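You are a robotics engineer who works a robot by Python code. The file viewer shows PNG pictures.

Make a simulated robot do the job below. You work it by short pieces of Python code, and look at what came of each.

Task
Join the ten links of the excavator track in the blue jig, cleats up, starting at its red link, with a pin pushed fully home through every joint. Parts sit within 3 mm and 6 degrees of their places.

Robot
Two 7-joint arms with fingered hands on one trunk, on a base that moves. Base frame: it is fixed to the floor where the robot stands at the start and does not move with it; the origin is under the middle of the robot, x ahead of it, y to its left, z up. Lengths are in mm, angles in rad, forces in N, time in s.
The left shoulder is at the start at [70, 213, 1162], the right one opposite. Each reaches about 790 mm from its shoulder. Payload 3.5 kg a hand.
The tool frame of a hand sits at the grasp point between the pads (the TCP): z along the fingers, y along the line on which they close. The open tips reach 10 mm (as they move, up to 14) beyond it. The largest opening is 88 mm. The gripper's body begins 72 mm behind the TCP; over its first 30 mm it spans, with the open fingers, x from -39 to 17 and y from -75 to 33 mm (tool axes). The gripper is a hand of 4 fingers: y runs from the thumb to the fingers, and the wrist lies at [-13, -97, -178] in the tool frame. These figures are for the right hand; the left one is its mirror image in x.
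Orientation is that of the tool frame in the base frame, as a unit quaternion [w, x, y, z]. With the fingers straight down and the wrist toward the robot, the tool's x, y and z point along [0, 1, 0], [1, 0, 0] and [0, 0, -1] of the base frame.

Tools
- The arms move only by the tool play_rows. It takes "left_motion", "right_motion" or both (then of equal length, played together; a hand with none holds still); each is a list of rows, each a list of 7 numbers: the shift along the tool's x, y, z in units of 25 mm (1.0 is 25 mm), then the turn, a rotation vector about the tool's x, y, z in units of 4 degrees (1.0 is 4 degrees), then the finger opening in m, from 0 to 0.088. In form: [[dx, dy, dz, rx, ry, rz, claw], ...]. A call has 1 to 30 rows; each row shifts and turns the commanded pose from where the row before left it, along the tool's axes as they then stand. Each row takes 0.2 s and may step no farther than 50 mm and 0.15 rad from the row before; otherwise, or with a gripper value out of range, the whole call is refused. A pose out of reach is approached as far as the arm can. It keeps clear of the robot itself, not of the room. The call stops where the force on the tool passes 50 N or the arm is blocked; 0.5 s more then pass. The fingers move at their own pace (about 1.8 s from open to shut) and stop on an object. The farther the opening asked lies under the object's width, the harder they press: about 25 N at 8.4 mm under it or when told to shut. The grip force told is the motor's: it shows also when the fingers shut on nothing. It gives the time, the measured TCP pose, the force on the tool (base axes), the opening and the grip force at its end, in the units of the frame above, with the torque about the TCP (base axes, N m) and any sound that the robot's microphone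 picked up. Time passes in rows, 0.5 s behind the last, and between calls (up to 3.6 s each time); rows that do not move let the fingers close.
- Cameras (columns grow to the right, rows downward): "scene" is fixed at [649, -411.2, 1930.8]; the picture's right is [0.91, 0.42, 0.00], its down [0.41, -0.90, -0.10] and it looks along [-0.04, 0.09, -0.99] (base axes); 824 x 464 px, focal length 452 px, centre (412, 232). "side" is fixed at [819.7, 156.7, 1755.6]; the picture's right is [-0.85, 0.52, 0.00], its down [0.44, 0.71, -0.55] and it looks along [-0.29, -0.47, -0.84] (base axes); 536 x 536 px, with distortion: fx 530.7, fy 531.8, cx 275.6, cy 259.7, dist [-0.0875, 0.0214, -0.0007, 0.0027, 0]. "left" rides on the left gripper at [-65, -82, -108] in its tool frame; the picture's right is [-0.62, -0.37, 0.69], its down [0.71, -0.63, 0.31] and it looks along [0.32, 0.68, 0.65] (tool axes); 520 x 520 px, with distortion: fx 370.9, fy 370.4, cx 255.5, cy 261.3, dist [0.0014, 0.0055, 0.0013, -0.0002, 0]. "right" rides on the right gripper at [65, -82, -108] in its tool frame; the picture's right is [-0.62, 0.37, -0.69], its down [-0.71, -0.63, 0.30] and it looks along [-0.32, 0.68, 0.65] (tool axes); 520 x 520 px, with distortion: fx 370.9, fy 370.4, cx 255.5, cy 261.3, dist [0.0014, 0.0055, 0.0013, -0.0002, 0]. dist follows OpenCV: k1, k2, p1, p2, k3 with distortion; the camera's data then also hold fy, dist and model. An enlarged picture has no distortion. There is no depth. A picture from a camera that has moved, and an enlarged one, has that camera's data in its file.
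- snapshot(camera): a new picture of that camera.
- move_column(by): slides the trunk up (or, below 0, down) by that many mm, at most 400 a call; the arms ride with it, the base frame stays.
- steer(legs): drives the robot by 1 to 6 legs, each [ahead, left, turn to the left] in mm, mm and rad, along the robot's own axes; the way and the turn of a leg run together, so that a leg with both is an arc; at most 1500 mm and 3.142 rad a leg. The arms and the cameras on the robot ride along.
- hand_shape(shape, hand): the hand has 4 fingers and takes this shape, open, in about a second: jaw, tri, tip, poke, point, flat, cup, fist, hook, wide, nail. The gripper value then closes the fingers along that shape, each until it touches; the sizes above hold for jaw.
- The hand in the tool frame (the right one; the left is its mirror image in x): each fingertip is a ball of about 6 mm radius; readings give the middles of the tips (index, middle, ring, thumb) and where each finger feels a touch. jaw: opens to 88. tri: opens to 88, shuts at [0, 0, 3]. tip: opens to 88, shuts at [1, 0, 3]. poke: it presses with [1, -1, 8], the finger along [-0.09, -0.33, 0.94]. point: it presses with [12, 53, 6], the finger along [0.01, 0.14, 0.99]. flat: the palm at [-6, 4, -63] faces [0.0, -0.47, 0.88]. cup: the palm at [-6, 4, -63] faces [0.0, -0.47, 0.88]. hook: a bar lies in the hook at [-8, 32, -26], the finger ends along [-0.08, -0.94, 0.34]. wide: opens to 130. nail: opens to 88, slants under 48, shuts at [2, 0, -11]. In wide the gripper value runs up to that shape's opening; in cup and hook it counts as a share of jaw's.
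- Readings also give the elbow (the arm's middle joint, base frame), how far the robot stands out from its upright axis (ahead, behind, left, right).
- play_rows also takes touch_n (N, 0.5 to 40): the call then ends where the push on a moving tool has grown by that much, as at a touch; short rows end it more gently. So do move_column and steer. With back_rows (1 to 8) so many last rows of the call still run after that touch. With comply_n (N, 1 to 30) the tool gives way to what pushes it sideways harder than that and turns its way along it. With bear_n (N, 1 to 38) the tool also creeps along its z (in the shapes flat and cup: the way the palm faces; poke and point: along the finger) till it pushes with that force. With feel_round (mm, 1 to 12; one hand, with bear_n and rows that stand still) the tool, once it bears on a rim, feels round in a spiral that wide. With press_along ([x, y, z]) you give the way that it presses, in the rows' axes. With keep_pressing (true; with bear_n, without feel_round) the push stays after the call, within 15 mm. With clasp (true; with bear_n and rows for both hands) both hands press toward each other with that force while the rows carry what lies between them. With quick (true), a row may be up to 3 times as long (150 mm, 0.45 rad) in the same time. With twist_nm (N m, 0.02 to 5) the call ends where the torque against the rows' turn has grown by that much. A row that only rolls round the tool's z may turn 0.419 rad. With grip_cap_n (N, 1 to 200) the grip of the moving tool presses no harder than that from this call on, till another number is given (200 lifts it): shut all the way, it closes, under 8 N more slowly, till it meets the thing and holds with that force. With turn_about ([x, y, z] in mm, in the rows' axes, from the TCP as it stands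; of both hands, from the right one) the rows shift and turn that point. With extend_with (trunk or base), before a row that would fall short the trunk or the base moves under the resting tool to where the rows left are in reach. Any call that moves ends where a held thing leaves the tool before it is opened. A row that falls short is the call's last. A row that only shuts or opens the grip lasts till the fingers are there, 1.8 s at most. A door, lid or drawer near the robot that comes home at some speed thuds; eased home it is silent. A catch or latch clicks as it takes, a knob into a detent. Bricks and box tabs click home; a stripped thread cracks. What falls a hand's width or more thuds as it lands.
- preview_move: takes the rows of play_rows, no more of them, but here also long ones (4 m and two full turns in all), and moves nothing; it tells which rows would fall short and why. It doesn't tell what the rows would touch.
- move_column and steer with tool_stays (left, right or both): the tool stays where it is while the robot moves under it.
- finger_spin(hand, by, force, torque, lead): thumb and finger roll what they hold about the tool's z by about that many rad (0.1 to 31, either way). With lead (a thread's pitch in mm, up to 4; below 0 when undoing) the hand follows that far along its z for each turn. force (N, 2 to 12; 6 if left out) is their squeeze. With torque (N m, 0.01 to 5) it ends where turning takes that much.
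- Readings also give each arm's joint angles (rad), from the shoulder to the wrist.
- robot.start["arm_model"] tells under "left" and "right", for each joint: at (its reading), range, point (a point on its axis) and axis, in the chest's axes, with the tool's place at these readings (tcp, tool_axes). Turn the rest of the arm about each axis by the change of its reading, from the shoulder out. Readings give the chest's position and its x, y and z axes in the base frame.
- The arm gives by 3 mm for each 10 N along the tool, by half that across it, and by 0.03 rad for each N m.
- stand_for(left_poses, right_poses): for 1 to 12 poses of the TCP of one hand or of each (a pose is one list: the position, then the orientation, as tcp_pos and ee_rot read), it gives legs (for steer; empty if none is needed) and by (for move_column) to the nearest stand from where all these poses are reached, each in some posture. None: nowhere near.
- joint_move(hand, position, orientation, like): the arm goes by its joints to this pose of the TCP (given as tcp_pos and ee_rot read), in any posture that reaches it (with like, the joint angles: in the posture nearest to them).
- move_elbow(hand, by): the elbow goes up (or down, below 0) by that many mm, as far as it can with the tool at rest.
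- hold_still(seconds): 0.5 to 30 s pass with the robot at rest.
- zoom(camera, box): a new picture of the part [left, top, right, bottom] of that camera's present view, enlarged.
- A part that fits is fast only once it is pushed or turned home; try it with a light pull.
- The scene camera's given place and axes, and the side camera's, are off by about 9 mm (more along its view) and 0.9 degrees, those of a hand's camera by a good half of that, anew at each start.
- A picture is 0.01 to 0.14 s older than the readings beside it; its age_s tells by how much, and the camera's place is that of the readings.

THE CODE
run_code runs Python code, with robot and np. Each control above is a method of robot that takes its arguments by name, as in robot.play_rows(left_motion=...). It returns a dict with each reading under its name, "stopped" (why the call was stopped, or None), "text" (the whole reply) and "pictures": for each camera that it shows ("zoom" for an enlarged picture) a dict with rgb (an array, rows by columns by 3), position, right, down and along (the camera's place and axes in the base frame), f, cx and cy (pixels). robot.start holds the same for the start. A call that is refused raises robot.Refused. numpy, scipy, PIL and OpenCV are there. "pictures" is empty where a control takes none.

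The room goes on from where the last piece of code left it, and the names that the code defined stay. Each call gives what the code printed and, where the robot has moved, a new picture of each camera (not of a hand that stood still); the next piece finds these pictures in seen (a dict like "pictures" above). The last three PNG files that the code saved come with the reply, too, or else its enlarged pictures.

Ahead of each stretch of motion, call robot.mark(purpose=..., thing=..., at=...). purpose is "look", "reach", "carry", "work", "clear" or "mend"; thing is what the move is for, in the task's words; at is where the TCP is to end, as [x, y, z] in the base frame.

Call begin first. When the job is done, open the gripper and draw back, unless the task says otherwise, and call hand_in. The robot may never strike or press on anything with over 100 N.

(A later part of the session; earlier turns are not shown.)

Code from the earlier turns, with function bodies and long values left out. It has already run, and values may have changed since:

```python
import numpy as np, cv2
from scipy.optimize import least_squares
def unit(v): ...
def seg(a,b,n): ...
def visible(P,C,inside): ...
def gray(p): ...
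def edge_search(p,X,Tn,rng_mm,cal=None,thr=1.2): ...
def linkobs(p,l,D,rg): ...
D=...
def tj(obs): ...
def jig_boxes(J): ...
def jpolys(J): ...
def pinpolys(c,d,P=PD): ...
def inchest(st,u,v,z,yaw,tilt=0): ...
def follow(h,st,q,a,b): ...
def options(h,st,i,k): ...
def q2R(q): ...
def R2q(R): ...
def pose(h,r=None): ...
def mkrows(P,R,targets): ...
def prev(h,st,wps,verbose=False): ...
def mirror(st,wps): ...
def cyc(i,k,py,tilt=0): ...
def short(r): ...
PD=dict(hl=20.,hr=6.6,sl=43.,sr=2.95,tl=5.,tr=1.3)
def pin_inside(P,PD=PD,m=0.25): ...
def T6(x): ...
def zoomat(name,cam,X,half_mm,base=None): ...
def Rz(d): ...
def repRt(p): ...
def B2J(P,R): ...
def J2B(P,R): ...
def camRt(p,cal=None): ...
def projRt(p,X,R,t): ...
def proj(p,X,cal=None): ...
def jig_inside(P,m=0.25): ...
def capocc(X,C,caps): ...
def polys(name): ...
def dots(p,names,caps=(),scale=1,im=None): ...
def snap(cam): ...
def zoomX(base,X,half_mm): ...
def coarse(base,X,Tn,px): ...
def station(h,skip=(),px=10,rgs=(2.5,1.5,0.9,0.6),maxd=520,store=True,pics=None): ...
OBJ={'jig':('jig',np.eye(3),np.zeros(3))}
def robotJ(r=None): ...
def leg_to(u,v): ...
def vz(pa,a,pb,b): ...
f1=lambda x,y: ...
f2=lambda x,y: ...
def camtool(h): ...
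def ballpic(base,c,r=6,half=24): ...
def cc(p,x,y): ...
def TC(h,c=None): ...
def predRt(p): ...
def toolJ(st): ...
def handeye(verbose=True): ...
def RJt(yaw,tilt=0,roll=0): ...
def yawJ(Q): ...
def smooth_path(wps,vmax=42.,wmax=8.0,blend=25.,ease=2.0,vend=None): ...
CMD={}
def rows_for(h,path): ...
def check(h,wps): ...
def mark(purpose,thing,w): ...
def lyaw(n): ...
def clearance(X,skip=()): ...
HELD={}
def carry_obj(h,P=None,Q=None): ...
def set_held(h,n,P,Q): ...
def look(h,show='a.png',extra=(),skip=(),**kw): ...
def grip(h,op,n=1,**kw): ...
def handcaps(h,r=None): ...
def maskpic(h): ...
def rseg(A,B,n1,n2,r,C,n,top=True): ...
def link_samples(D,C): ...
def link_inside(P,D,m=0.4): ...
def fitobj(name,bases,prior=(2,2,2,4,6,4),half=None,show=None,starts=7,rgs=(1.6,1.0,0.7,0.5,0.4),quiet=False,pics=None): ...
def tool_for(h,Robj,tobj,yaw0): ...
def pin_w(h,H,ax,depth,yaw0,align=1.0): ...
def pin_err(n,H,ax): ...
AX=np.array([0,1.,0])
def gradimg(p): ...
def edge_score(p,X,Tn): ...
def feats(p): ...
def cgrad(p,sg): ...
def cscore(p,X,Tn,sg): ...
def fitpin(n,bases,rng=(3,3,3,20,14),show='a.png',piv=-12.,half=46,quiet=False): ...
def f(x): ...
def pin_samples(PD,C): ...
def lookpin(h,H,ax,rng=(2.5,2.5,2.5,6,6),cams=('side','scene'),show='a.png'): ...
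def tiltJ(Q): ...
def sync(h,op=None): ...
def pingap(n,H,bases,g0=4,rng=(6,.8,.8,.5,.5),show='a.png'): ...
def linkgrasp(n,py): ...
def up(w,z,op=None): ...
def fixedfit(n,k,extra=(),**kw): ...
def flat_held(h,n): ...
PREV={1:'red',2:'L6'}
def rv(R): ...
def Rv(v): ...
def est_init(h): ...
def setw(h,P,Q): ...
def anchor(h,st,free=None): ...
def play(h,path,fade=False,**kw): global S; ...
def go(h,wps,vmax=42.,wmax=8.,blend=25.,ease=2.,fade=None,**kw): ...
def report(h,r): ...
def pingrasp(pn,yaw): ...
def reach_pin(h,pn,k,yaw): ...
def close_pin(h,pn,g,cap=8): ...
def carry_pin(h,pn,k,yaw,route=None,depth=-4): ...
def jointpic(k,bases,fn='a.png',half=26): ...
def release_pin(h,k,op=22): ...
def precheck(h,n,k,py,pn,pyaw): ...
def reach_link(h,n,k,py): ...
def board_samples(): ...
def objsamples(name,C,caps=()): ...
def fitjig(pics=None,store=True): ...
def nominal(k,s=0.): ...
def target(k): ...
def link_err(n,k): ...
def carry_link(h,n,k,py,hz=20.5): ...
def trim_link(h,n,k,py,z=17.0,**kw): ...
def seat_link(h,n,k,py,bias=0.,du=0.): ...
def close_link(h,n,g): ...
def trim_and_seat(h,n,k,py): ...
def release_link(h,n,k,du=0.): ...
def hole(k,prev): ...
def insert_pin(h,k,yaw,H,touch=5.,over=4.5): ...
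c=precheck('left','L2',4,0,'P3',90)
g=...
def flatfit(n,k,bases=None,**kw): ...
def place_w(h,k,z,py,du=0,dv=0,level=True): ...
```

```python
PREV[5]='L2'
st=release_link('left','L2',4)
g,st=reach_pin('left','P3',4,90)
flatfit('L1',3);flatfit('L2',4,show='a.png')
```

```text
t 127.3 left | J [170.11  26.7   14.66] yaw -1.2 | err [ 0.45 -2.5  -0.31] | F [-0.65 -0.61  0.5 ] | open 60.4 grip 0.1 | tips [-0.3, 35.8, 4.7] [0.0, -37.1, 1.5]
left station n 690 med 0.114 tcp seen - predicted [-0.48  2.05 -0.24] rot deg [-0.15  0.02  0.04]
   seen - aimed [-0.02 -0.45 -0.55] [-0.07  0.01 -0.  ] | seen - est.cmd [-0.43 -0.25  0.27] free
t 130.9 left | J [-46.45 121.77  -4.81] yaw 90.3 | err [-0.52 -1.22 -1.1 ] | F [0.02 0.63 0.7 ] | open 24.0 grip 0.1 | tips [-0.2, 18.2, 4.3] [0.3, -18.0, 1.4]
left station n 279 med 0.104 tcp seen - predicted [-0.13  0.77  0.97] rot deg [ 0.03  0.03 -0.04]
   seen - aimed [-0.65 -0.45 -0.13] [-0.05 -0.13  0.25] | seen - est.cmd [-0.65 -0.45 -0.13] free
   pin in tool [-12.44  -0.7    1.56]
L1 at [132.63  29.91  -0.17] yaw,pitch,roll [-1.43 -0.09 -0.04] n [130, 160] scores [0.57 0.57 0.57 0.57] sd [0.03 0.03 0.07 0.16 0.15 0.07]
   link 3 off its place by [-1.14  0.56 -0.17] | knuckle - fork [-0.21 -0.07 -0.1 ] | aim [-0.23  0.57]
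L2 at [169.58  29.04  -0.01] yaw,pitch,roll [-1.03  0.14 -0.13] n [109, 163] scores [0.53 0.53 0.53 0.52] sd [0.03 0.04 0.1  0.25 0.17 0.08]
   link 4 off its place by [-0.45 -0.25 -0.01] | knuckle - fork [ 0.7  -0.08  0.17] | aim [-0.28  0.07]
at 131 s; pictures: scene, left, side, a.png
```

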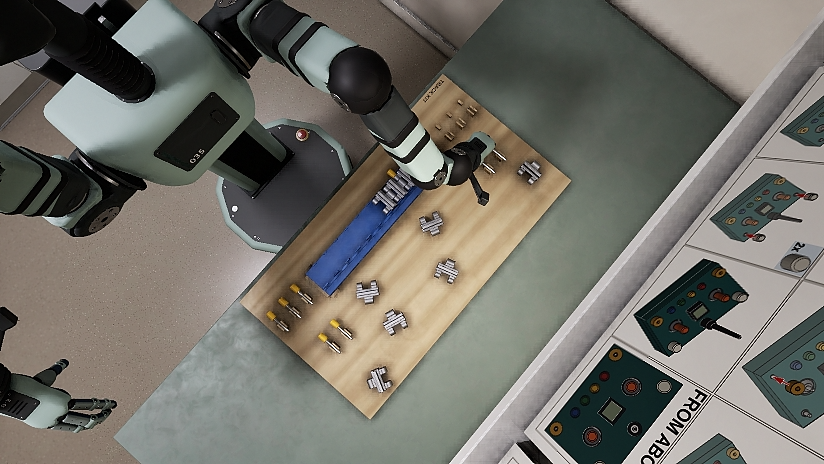

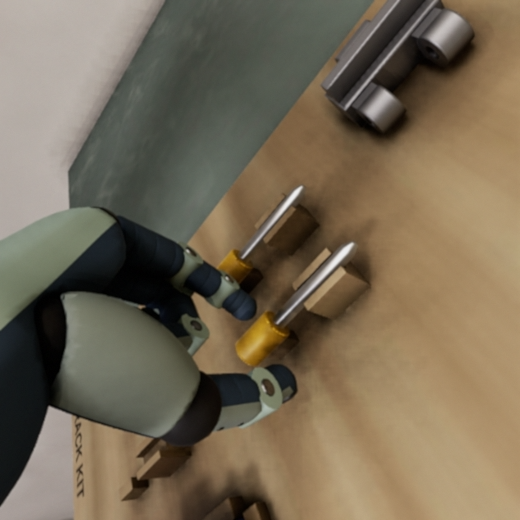

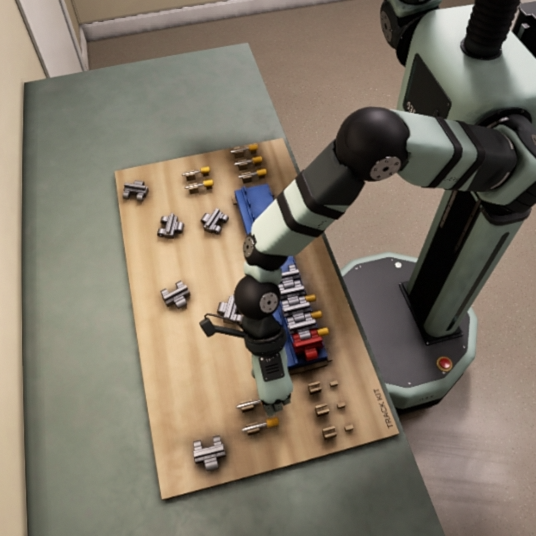

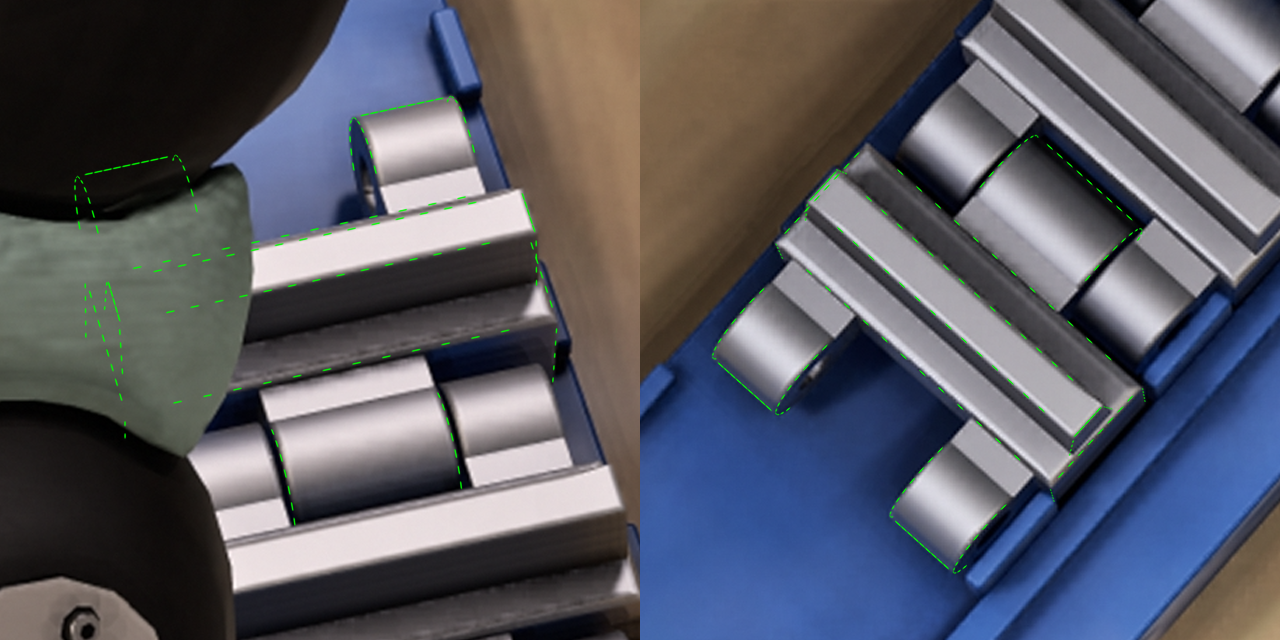

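```python
def hole(k,prev):
    _,R,t=OBJ[prev];H=t+R@[D['p'],-D['f1'],D['kz']];H[2]=8.25;ax=unit((R[:,1]*0.75+0.25*AX)*[1,1,0]);return H,ax
def close_pin(h,pn,g,cap=8):
    g=np.array(g,float);w=CMD[h]['w'].copy();g[1]-=0.6 if g[3]*(1 if h=='left' else -1)>0 else -0.3;g[2]-=0.3
    d=g[:3]-w[:3];d=np.where(np.abs(d)>[1.3,1.0,1.1],d*0.8,0);w[:3]+=d
    r=play(h,[[*w[:5],20]]+[[*w[:5],0]]*4,grip_cap_n=cap)
    Q=RJt(w[3],w[4]);tr=Q.T@(OBJ[pn][2]-w[:3]);tr[1]=-0.3;HELD[h]=(pn,Q.T@OBJ[pn][1],tr);print('   in tool',tr)
def carry_pin(h,pn,k,yaw,depth=-4):
    H,ax=hole(k,PREV[k]);w=CMD[h]['w'].copy();a=pin_w(h,H,ax,depth,yaw,0);mark('carry','pin %d'%k,a)
    sg=np.sign(a[0]-w[0]);back=a[1]-22
    if w[1]>60:wp=[up(w,50),[a[0]-sg*12,back,46,yaw,0,0],[a[0],back+2,a[2],yaw,0,0]]
    else:wp=[up(w,20),[w[0]+sg*10,back,19,yaw,0,0],[a[0],back,a[2],yaw,0,0]]
    r=go(h,wp+[a],vmax=30,blend=16);st=lookpin(h,H,ax,rng=(2.5,2.5,2.5,10,8));return H,st
def insert_pin(h,k,yaw,touch=5.,over=4.5):
    H,ax=hole(k,PREV[k]);n=HELD[h][0];mark('work','pin %d'%k,pin_w(h,H,ax,PD['sl'],yaw));a=pin_w(h,H,ax,0,yaw);L_=PD['sl'];d6=np.r_[ax,0,0,0]
    r=play(h,[a+d6*d for d in[-2.2,0.3,4,9,14,19,24,29,33,36.5,39.5,42]+list(np.arange(L_+0.5,L_+over+.1,1.3))],touch_n=touch)
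    st=station(h,skip=[n]);anchor(h,st,free=False);P,Q=toolJ(st);carry_obj(h,P,Q);pin_err(n,H,ax)
    jointpic(k,[st['pics'][0],snap('side'),snap('scene')]);return st
close_pin('left','P3',g)
H,st=carry_pin('left','P3',4,90)
```

```text
t 132.9 left | J [-46.52 121.64  -4.91] yaw 90.3 | err [ 0.07 -0.9  -1.07] | F [ 0.2   0.37 -1.  ] | open 10.6 grip 7.8 | tips [-1.0, 9.9, 2.3] [0.3, -10.7, 2.5]
   >> left_touch: [[-0.7, 6.9, 3.1], -, -, [-1.1, -5.8, 2.7]]
   in tool [-12.44  -0.3    1.56]
t 136.3 left | J [151.38 -52.91   9.87] yaw 89.7 | err [ 1.74 -0.5   0.1 ] | F [-0.    1.04 -0.1 ] | open 10.5 grip 7.8 | tips [-1.0, 9.9, 2.3] [-0.3, -11.6, 2.1]
   >> left_touch: [[-1.1, 7.0, 2.5], -, -, [-1.1, -5.5, 3.0]]
left station n 766 med 0.132 tcp seen - predicted [-0.98 -0.09  0.3 ] rot deg [-0.24  0.09  0.1 ]
   seen - aimed [ 0.76 -0.58  0.4 ] [-0.55  0.   -0.19] | seen - est.cmd [ 0.76 -0.58  0.4 ] free
P3 at [150.58 -39.58   8.36] dir [ 1.55 -0.75] x [ 0.99  0.4  -0.07 -1.11  0.24] scores [(63, 0.51), (56, 0.36), (62, 0.45)]
   in tool [-13.43  -0.14   1.68]
   tip - hole [ 1.54 -3.63 -0.46] head gap 46.90 axis off (u,z) deg [ 0.48 -0.75]
at 136 s; pictures: scene, left, side, a.png
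```

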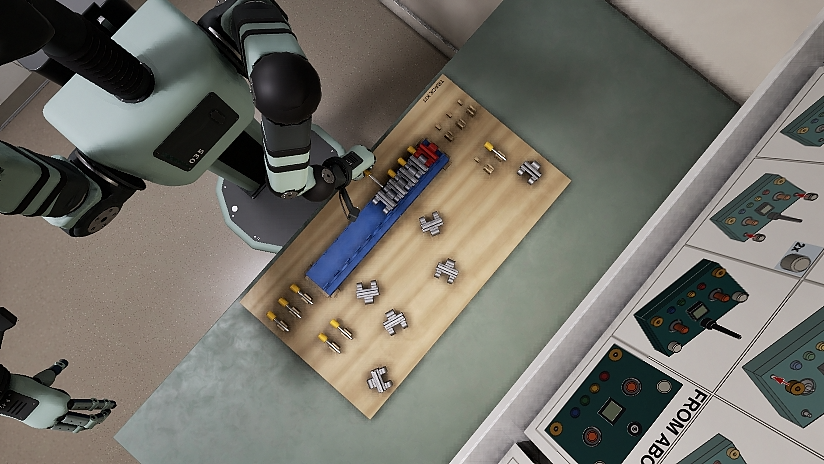

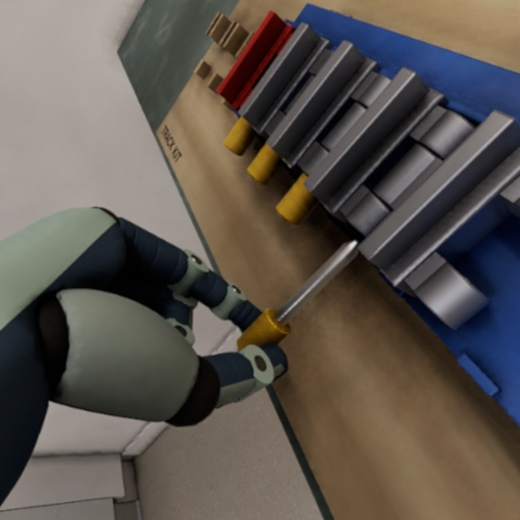

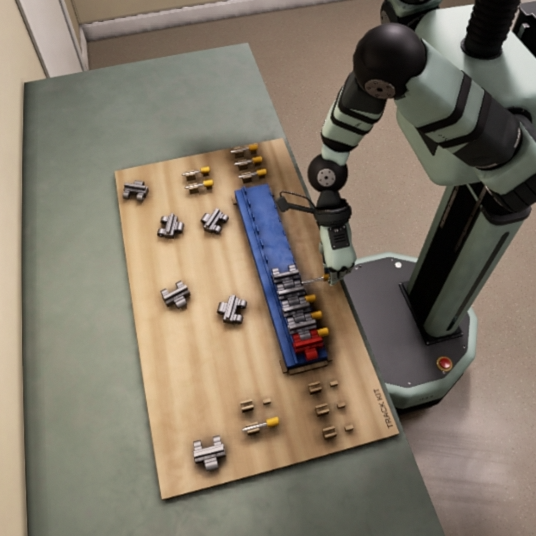

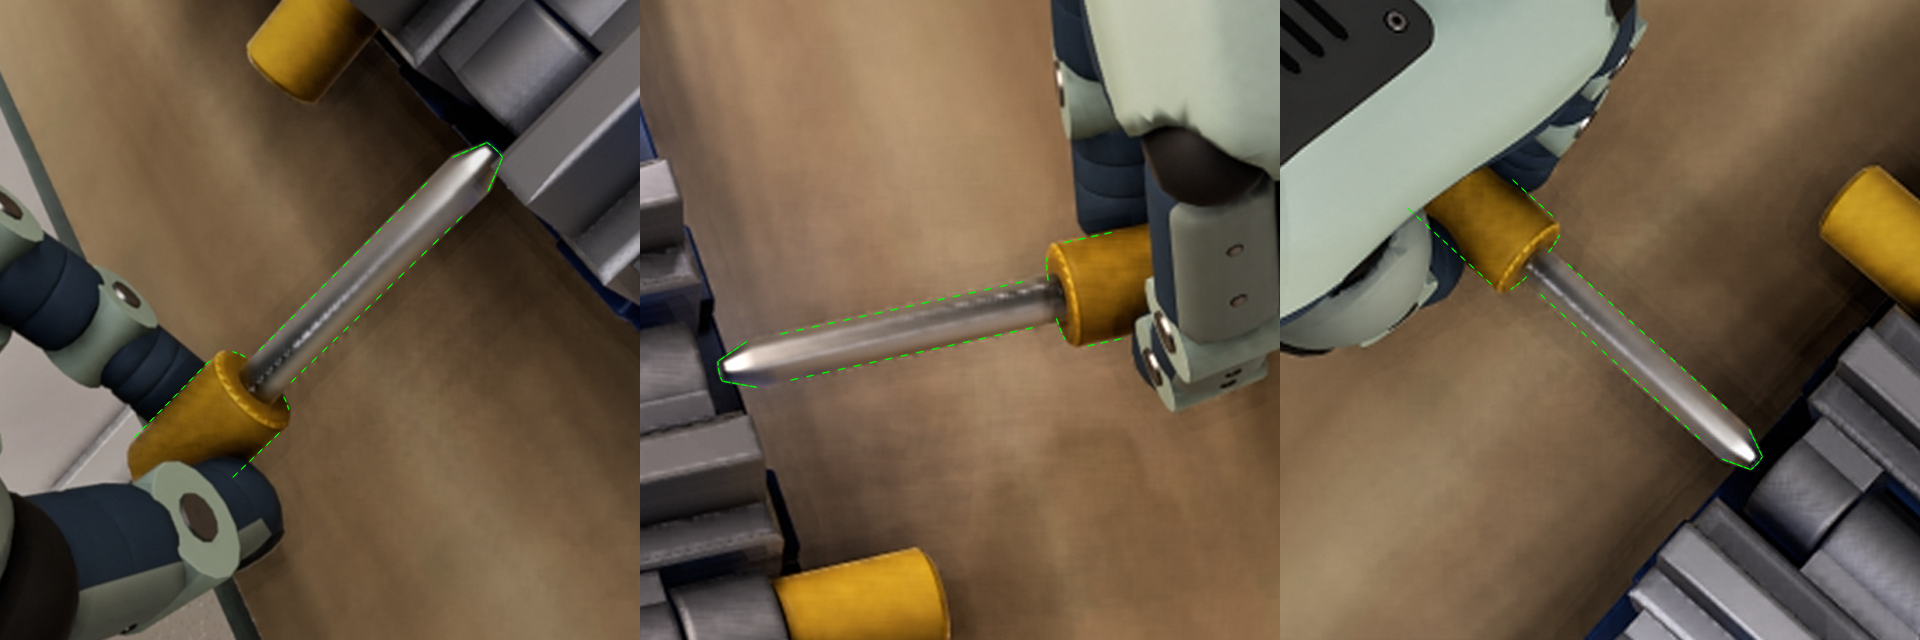

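```python
st=insert_pin('left',4,90)
print(precheck('left','L0',5,0,'P4',90));print(precheck('left','L0',5,0,'P4',-90))
```

```text
t 140.2 left | J [149.8   -3.85   8.88] yaw 90.4 | err [-0.42 -2.15 -1.  ] | F [ 0.31 -2.41  1.7 ] | open 9.4 grip 8.0 | tips [-1.0, 9.9, 2.3] [-1.3, -10.5, 3.1]
   >> left_touch: [[-1.1, 7.3, 3.1], -, -, [-1.3, -6.3, 4.2]]
   >> stopped in row 16 (left hand): the force on the tool changed by as much as was asked; the commanded pose now lies on the row's line, as far along as the tool got
left station n 854 med 0.218 tcp seen - predicted [ 0.8  -0.83  0.62] rot deg [ 0.12  0.07 -0.15]
   seen - aimed [ 0.8  -0.83  0.62] [ 0.12 -0.02 -0.15] | seen - est.cmd [ 0.8  -0.83  0.62] 
   tip - hole [ 1.3  44.73  0.03] head gap -1.44 axis off (u,z) deg [0.03 0.41]
every row is in reach
every row is in reach
at 140 s; pictures: scene, left, side, a.png
```

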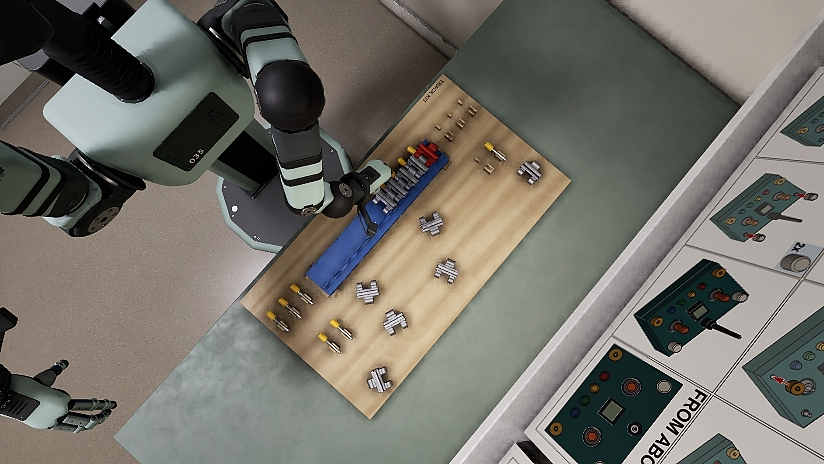

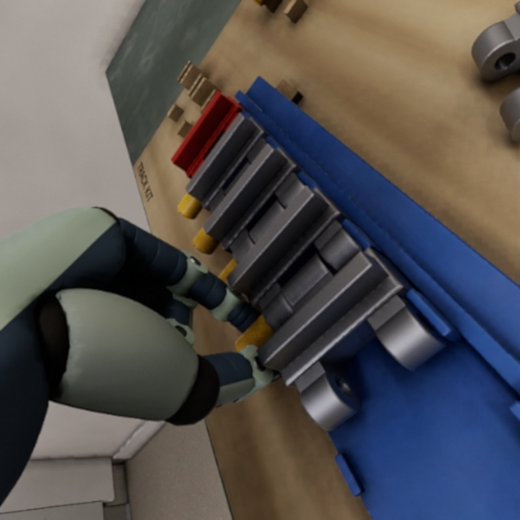

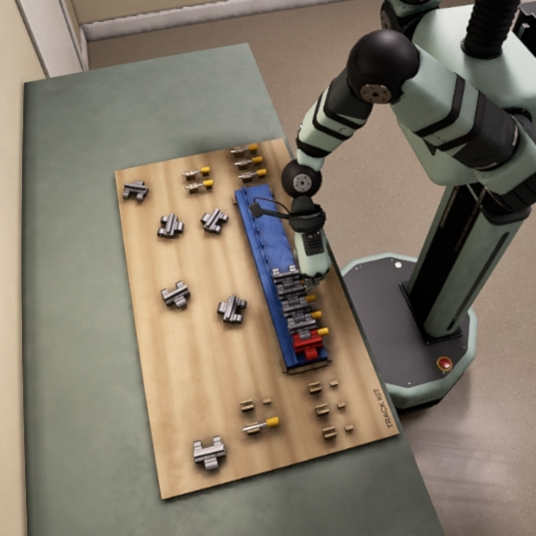

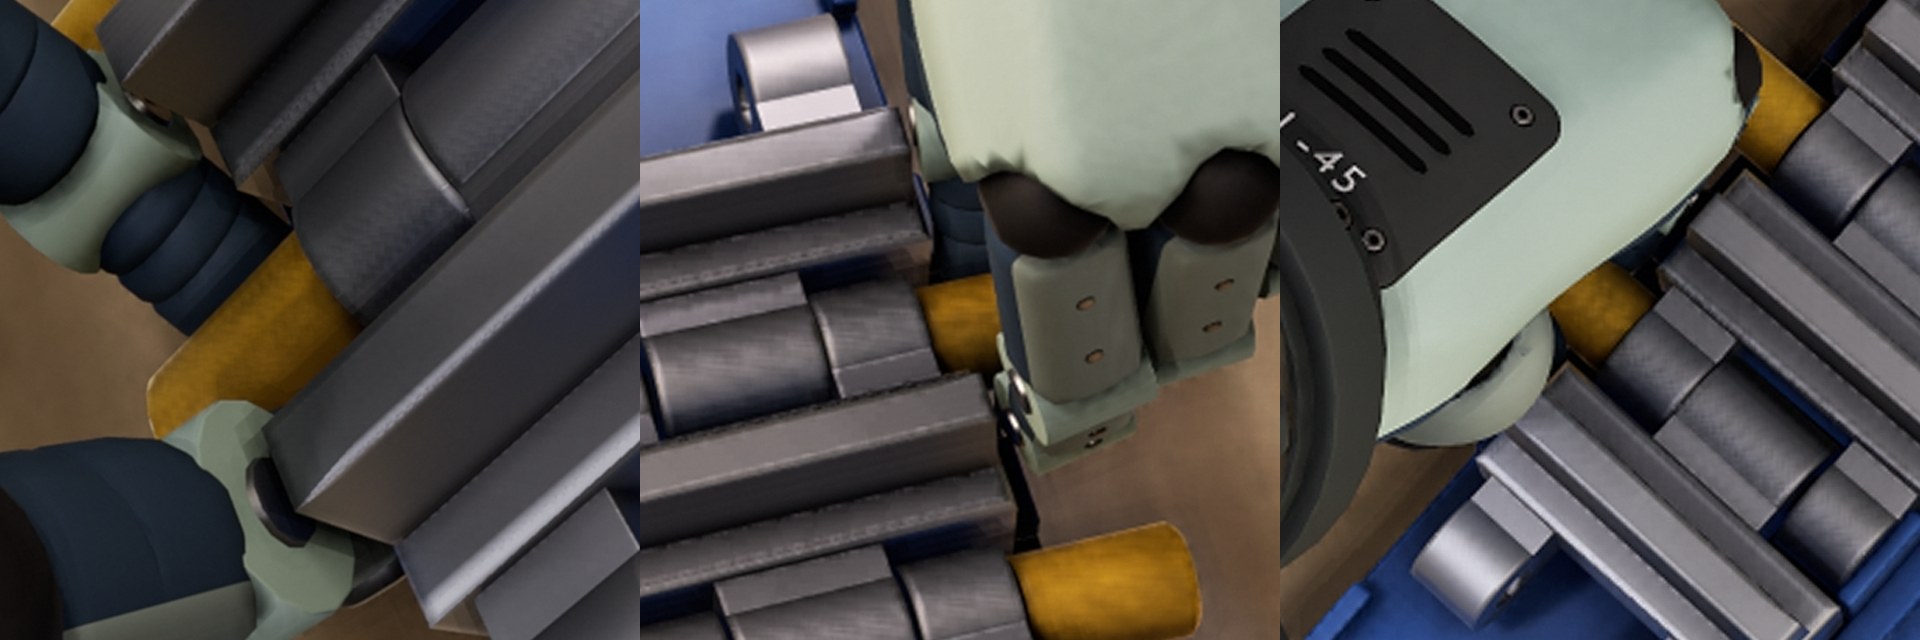

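```python
import inspect
w=release_pin('left',4)
g,st=reach_link('left','L0',5,0)
flatfit('L2',4)
jointpic(4,[snap('side'),snap('scene')],'b.png',half=50)
print(g,CMD['left']['w'])
```

```text
t 141.7 left | J [150.12  -2.81   9.99] yaw 90.4 | err [-0.48  1.87  0.49] | F [ 0.45 -0.8   1.  ] | open 28.1 grip 7.5 | tips [0.2, 21.2, 3.6] [0.4, -19.7, 2.5]
   >> left_touch: [-, -, -, [-3.6, -18.5, 6.7]]
left station n 856 med 0.216 tcp seen - predicted [ 0.3  -1.03 -0.45] rot deg [ 0.08 -0.02 -0.12]
   seen - aimed [-0.18  0.84  0.05] [ 0.08 -0.08  0.03] | seen - est.cmd [0.62 0.01 0.66] free
t 145.9 left | J [-106.32  237.81   -5.1 ] yaw -1.1 | err [1.65 0.46 1.83] | F [-0.38 -0.12  0.5 ] | open 66.5 grip 0.1 | tips [-0.1, 38.0, 4.4] [-0.1, -38.2, 3.2]
left station n 187 med 0.117 tcp seen - predicted [-2.45 -0.15 -2.22] rot deg [ 0.83  0.17 -0.24]
   seen - aimed [-0.8   0.31 -0.39] [ 0.92  0.22 -0.39] | seen - est.cmd [-0.8   0.31 -0.39] free
   link in tool [-0.87 -0.54 15.2 ]
L2 at [168.71  29.07  -0.11] yaw,pitch,roll [-0.91  0.1  -0.02] n [159, 163] scores [0.63 0.63 0.63 0.63] sd [0.03 0.03 0.07 0.13 0.13 0.07]
   link 4 off its place by [-1.33 -0.24 -0.11] | knuckle - fork [-0.18 -0.11  0.06] | aim [-0.28  0.07]
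[-107.97  237.35   -6.93   -0.93    0.     64.  ] [-108.77  237.66   -7.32   -1.32    0.24   64.  ]
at 146 s; pictures: scene, left, side, c.png, b.png
```

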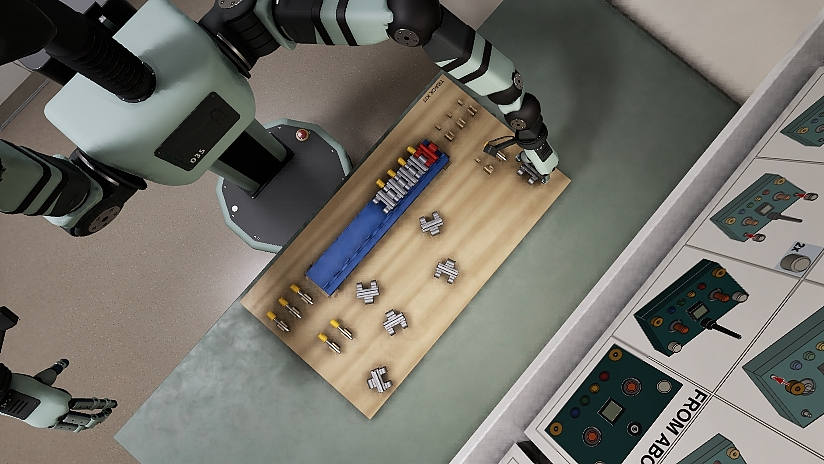

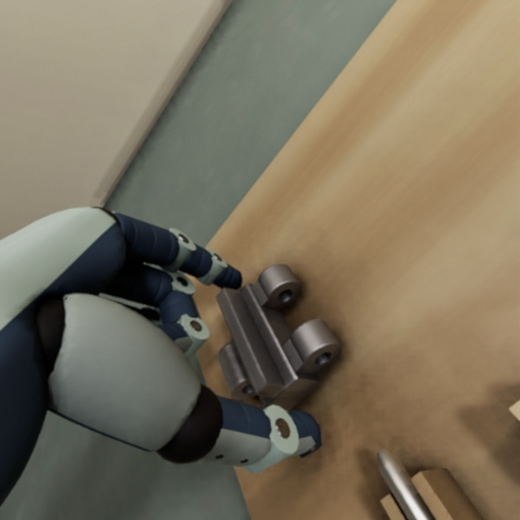

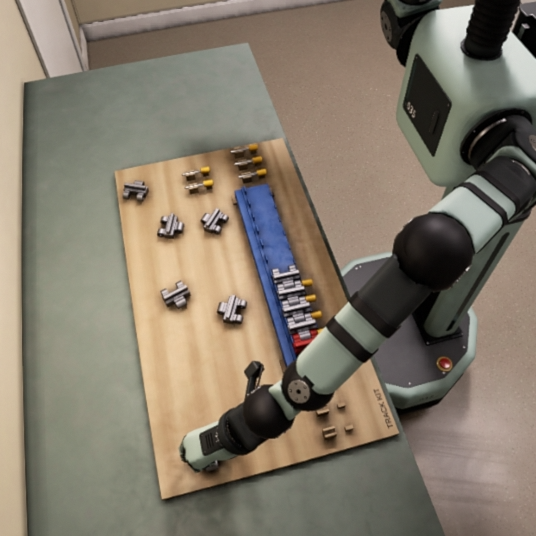

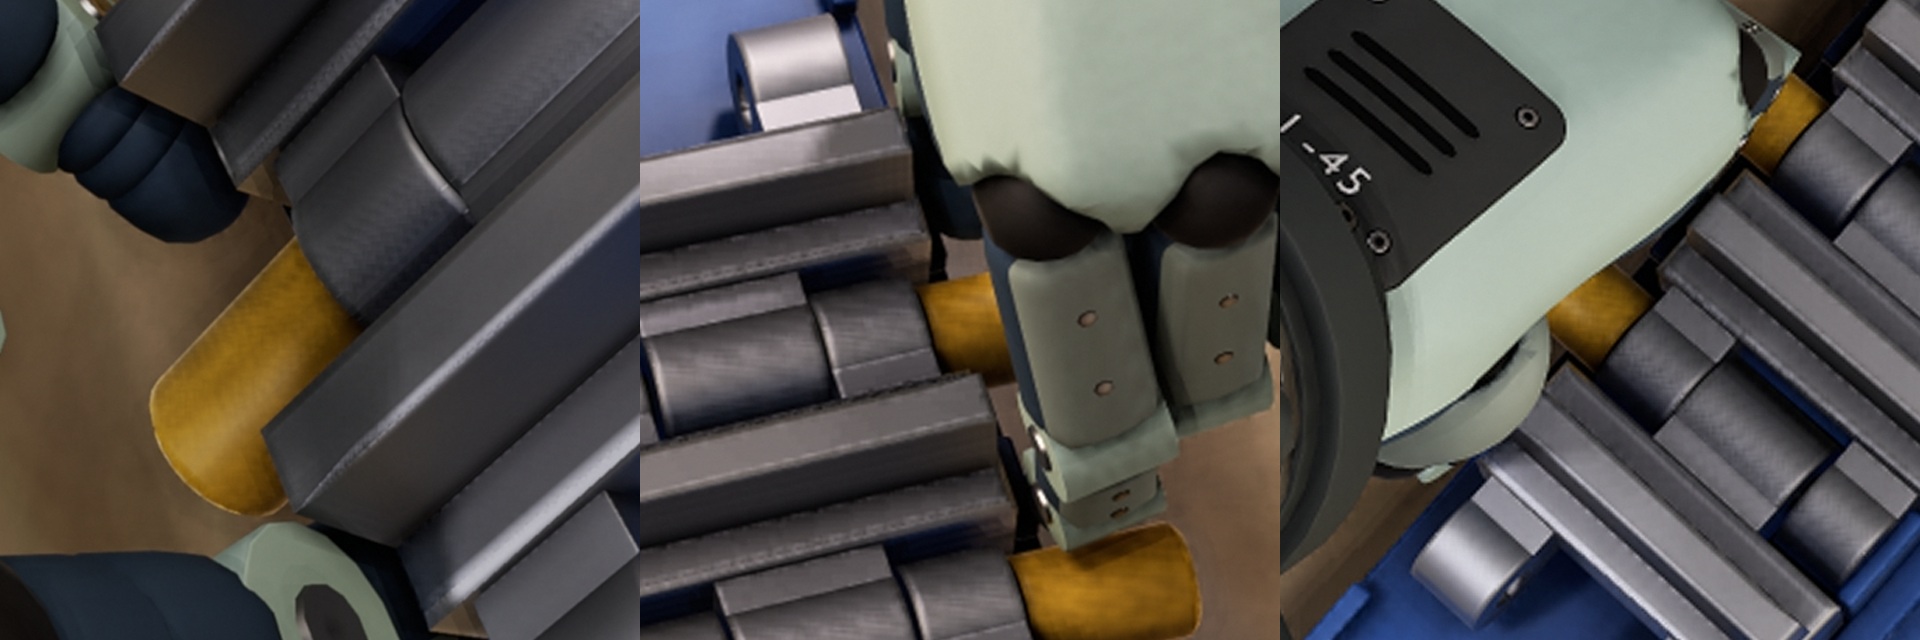

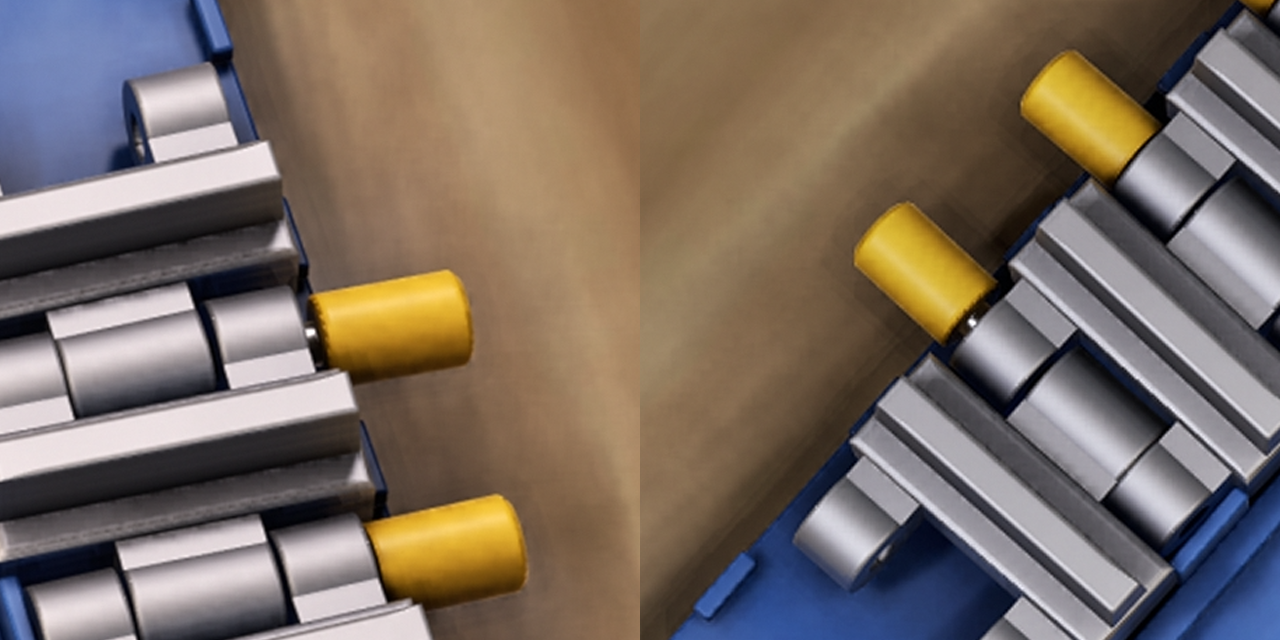

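```python
fitjig()
close_link('left','L0',g)
st=carry_link('left','L0',5,0)
```

```text
jig: left end [0.16 0.59] right end [0.16 0.01] yaw -0.08 1219
t 147.0 left | J [-106.12  237.87   -5.3 ] yaw -1.1 | err [2.64 0.21 2.02] | F [-0.15  0.16  0.1 ] | open 42.7 grip 18.8 | tips [2.5, 28.5, 2.7] [-0.3, -27.5, 3.4]
   >> left_touch: [[1.4, 25.9, 3.1], -, -, [-0.1, -24.5, 3.1]]
t 150.5 left | J [206.59  27.65  38.5 ] yaw -0.8 | err [ 1.41 -1.29  2.79] | F [ 0.11  0.35 -0.6 ] | open 44.0 grip 9.3 | tips [0.4, 29.3, 2.4] [-0.1, -28.3, 1.8]
   >> left_touch: [[-0.3, 25.7, 3.4], -, -, [0.2, -23.6, 1.9]]
left station n 1007 med 0.127 tcp seen - predicted [-0.33  1.41 -0.22] rot deg [-0.13  0.09 -0.01]
   seen - aimed [1.08 0.12 2.57] [-0.27 -0.21  0.01] | seen - est.cmd [1.08 0.12 2.57] free
L0 at [206.22  30.29  22.52] yaw,pitch,roll [-0.96  1.35  0.55] n [183, 52, 58] scores [0.65 0.65 0.65 0.64] sd [0.03 0.03 0.08 0.18 0.22 0.07]
   in tool [ 0.04  1.3  15.76]
   link 5 off its place by [ 0.12  0.9  22.52] | knuckle - fork [ 1.41  1.73 23.09] | aim [-0.32 -0.3 ]
at 150 s; pictures: scene, left, side, a.png
```

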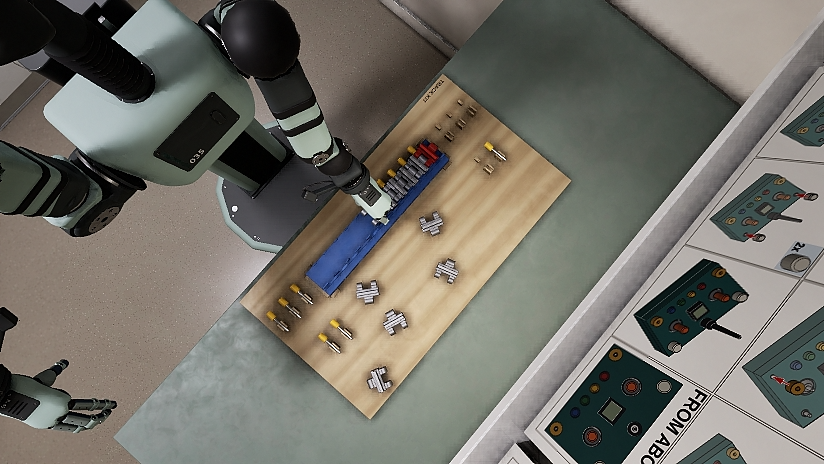

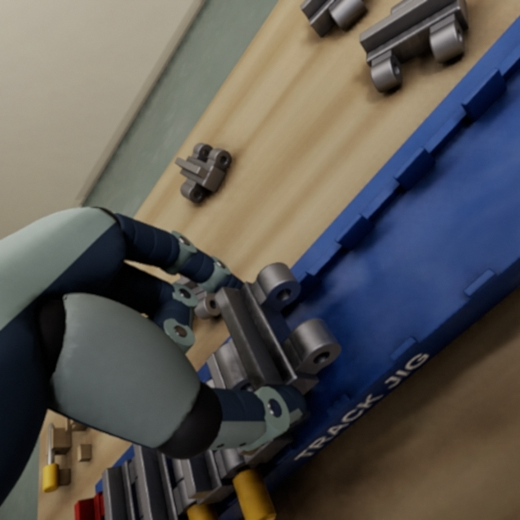

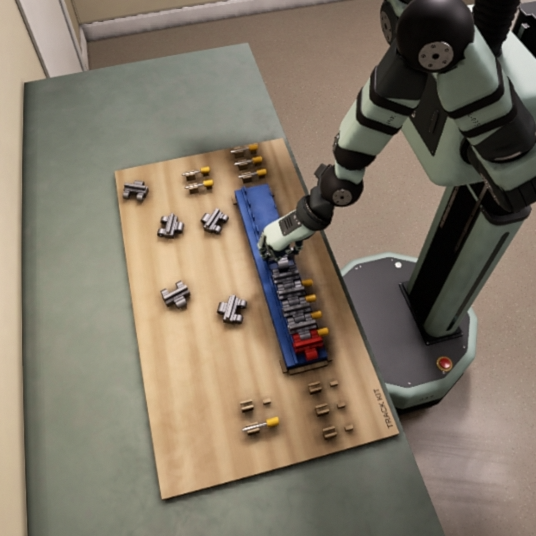

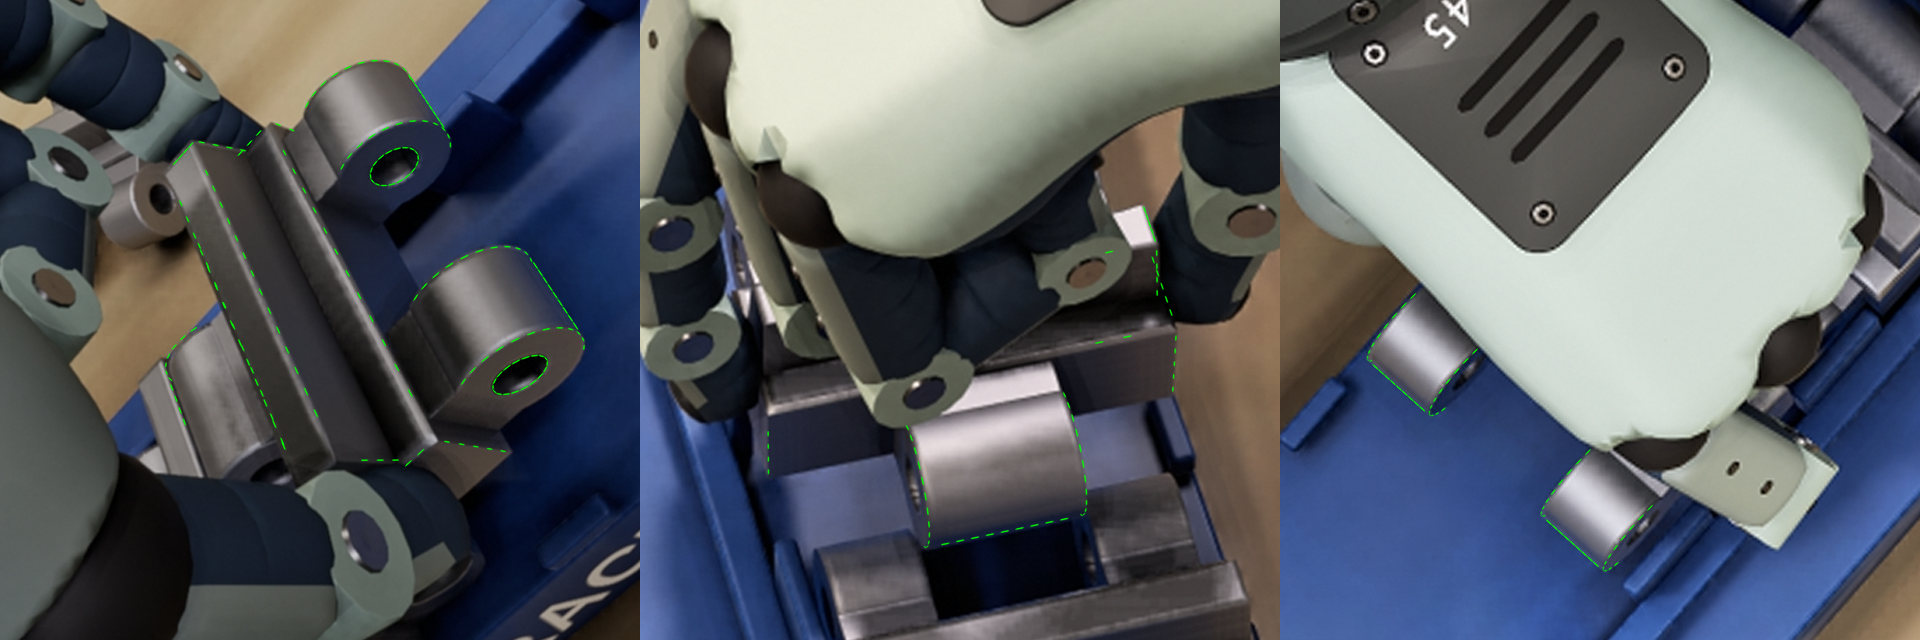

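```python
e=trim_and_seat('left','L0',5,0)
```

```text
t 152.1 left | J [203.89  28.95  31.54] yaw -0.5 | err [-1.77  1.19 -1.22] | F [ 0.19  0.06 -1.3 ] | open 43.9 grip 8.3 | tips [0.7, 29.0, 3.6] [-0.1, -28.3, 1.8]
   >> left_touch: [[0.7, 26.4, 2.5], -, -, [0.6, -24.3, 2.2]]
left station n 936 med 0.120 tcp seen - predicted [ 0.61 -1.16  0.39] rot deg [0.08 0.08 0.13]
   seen - aimed [-1.16  0.04 -0.83] [ 0.02  0.3  -0.04] | seen - est.cmd [-0.44  0.12  0.88] free
L0 at [204.34  29.19  15.82] yaw,pitch,roll [ 0.33 -0.27  1.09] n [177, 46, 56] scores [0.65 0.65 0.65 0.65] sd [0.04 0.04 0.09 0.19 0.23 0.07]
   in tool [ 0.45  1.39 16.1 ]
   link 5 off its place by [-2.   -0.28 15.82] | knuckle - fork [-0.72  0.14 15.88] | aim [-0.32 -0.3 ]
not lined up
at 152 s; pictures: scene, left, side, b.png
```

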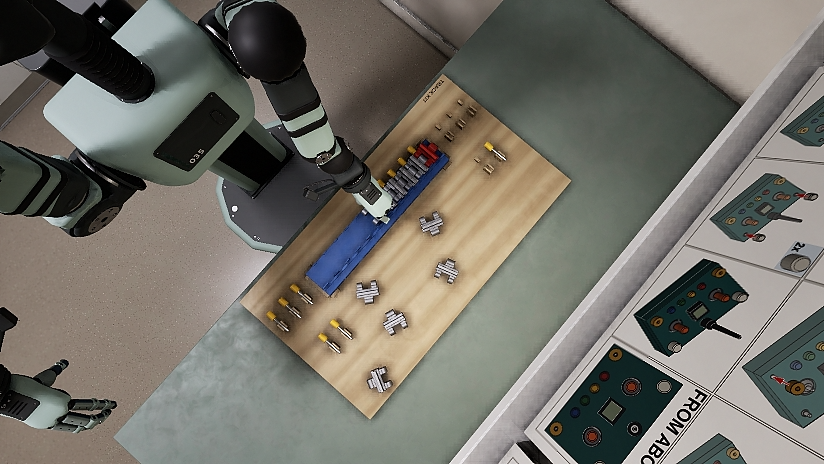

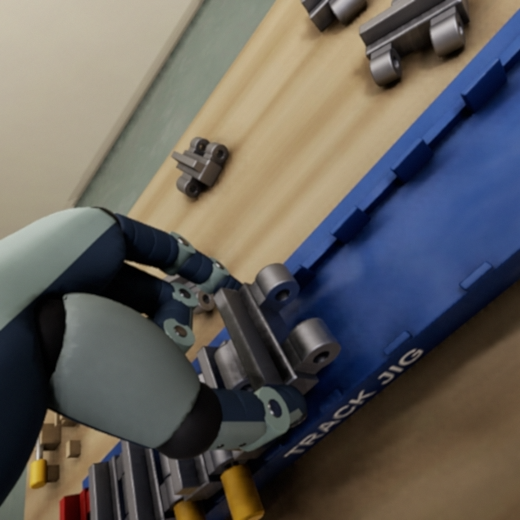

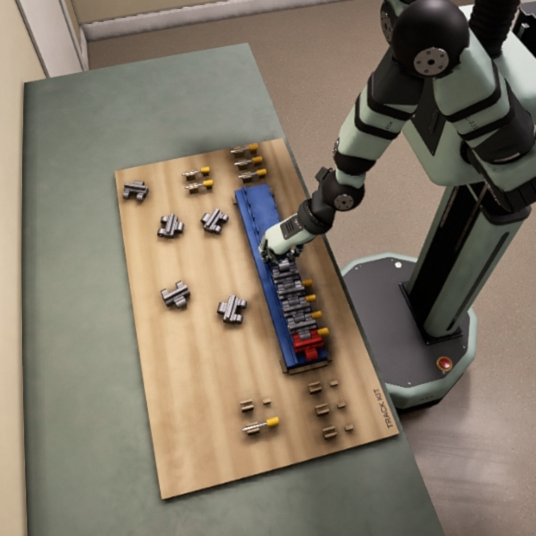

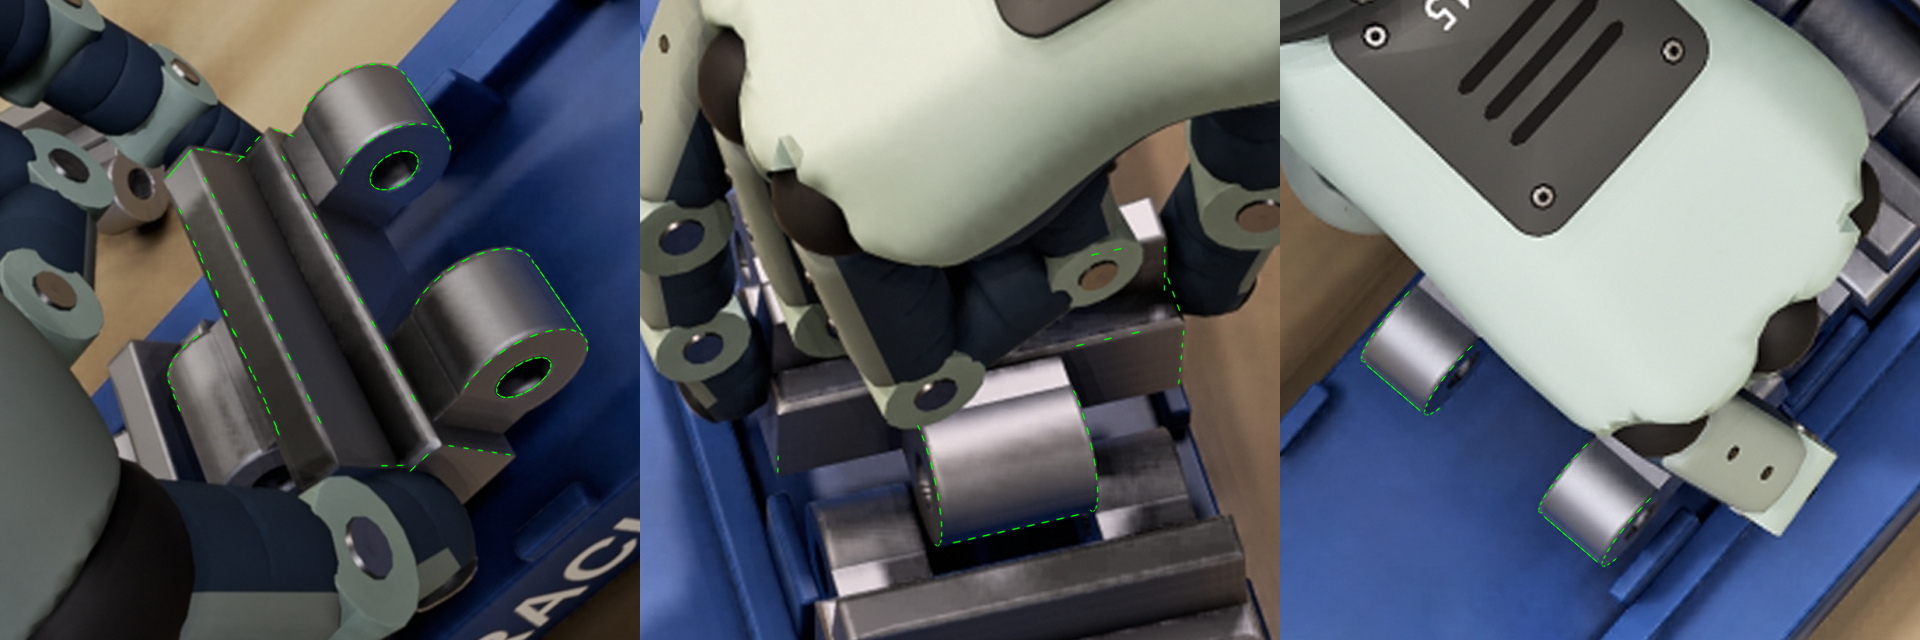

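```python
e=trim_link('left','L0',5,0,z=15.0,show='b.png')-target(5)
print(e)
if abs(e[0])<1.0 and abs(e[1])<1.1: seat_link('left','L0',5,0)
```

```text
t 152.7 left | J [205.58  27.88  30.23] yaw -1.0 | err [-0.61  0.18 -0.88] | F [-0.16 -0.15 -1.4 ] | open 44.2 grip 9.7 | tips [-0.3, 29.8, 2.8] [-0.1, -28.3, 1.8]
   >> left_touch: [[-0.1, 25.9, 3.4], -, -, [0.8, -23.7, 1.9]]
left station n 944 med 0.120 tcp seen - predicted [ 0.21 -0.01  0.8 ] rot deg [0.06 0.03 0.14]
   seen - aimed [-0.4   0.17 -0.08] [-0.09 -0.25  0.31] | seen - est.cmd [-0.73  0.26  0.58] free
L0 at [206.13  29.18  14.97] yaw,pitch,roll [-1.08 -0.05  0.71] n [181, 47, 56] scores [0.68 0.68 0.68 0.68] sd [0.04 0.04 0.07 0.18 0.19 0.07]
   in tool [-0.04  1.35 16.06]
   link 5 off its place by [-0.18 -0.23 14.97] | knuckle - fork [ 1.11  0.64 15.1 ] | aim [-0.32 -0.3 ]
[ 0.14  0.07 14.97]
t 154.5 left | J [204.88  26.72  15.39] yaw -0.4 | err [-0.78 -0.98  0.54] | F [0.32 0.31 1.  ] | open 43.9 grip 9.1 | tips [-0.3, 29.8, 2.8] [-0.1, -28.3, 1.8]
   >> left_touch: [[0.1, 26.8, 2.8], -, -, [-0.2, -23.7, 1.5]]
left station n 753 med 0.120 tcp seen - predicted [0.6  0.81 0.35] rot deg [-0.04  0.    0.03]
   seen - aimed [-0.18 -0.17  0.89] [ 0.24  0.32 -0.15] | seen - est.cmd [-0.72  0.03  1.32] free
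L0 at [205.44  28.89  -0.08] yaw,pitch,roll [-0.06  0.14  0.78] n [183, 32, 55] scores [0.7 0.7 0.7 0.7] sd [0.03 0.04 0.08 0.19 0.2  0.08]
   in tool [ 0.23  1.29 15.83]
   link 5 off its place by [-0.84 -0.53 -0.09] | knuckle - fork [0.44 0.01 0.1 ] | aim [-0.32 -0.3 ]
at 155 s; pictures: scene, left, side, b.png, a.png
```

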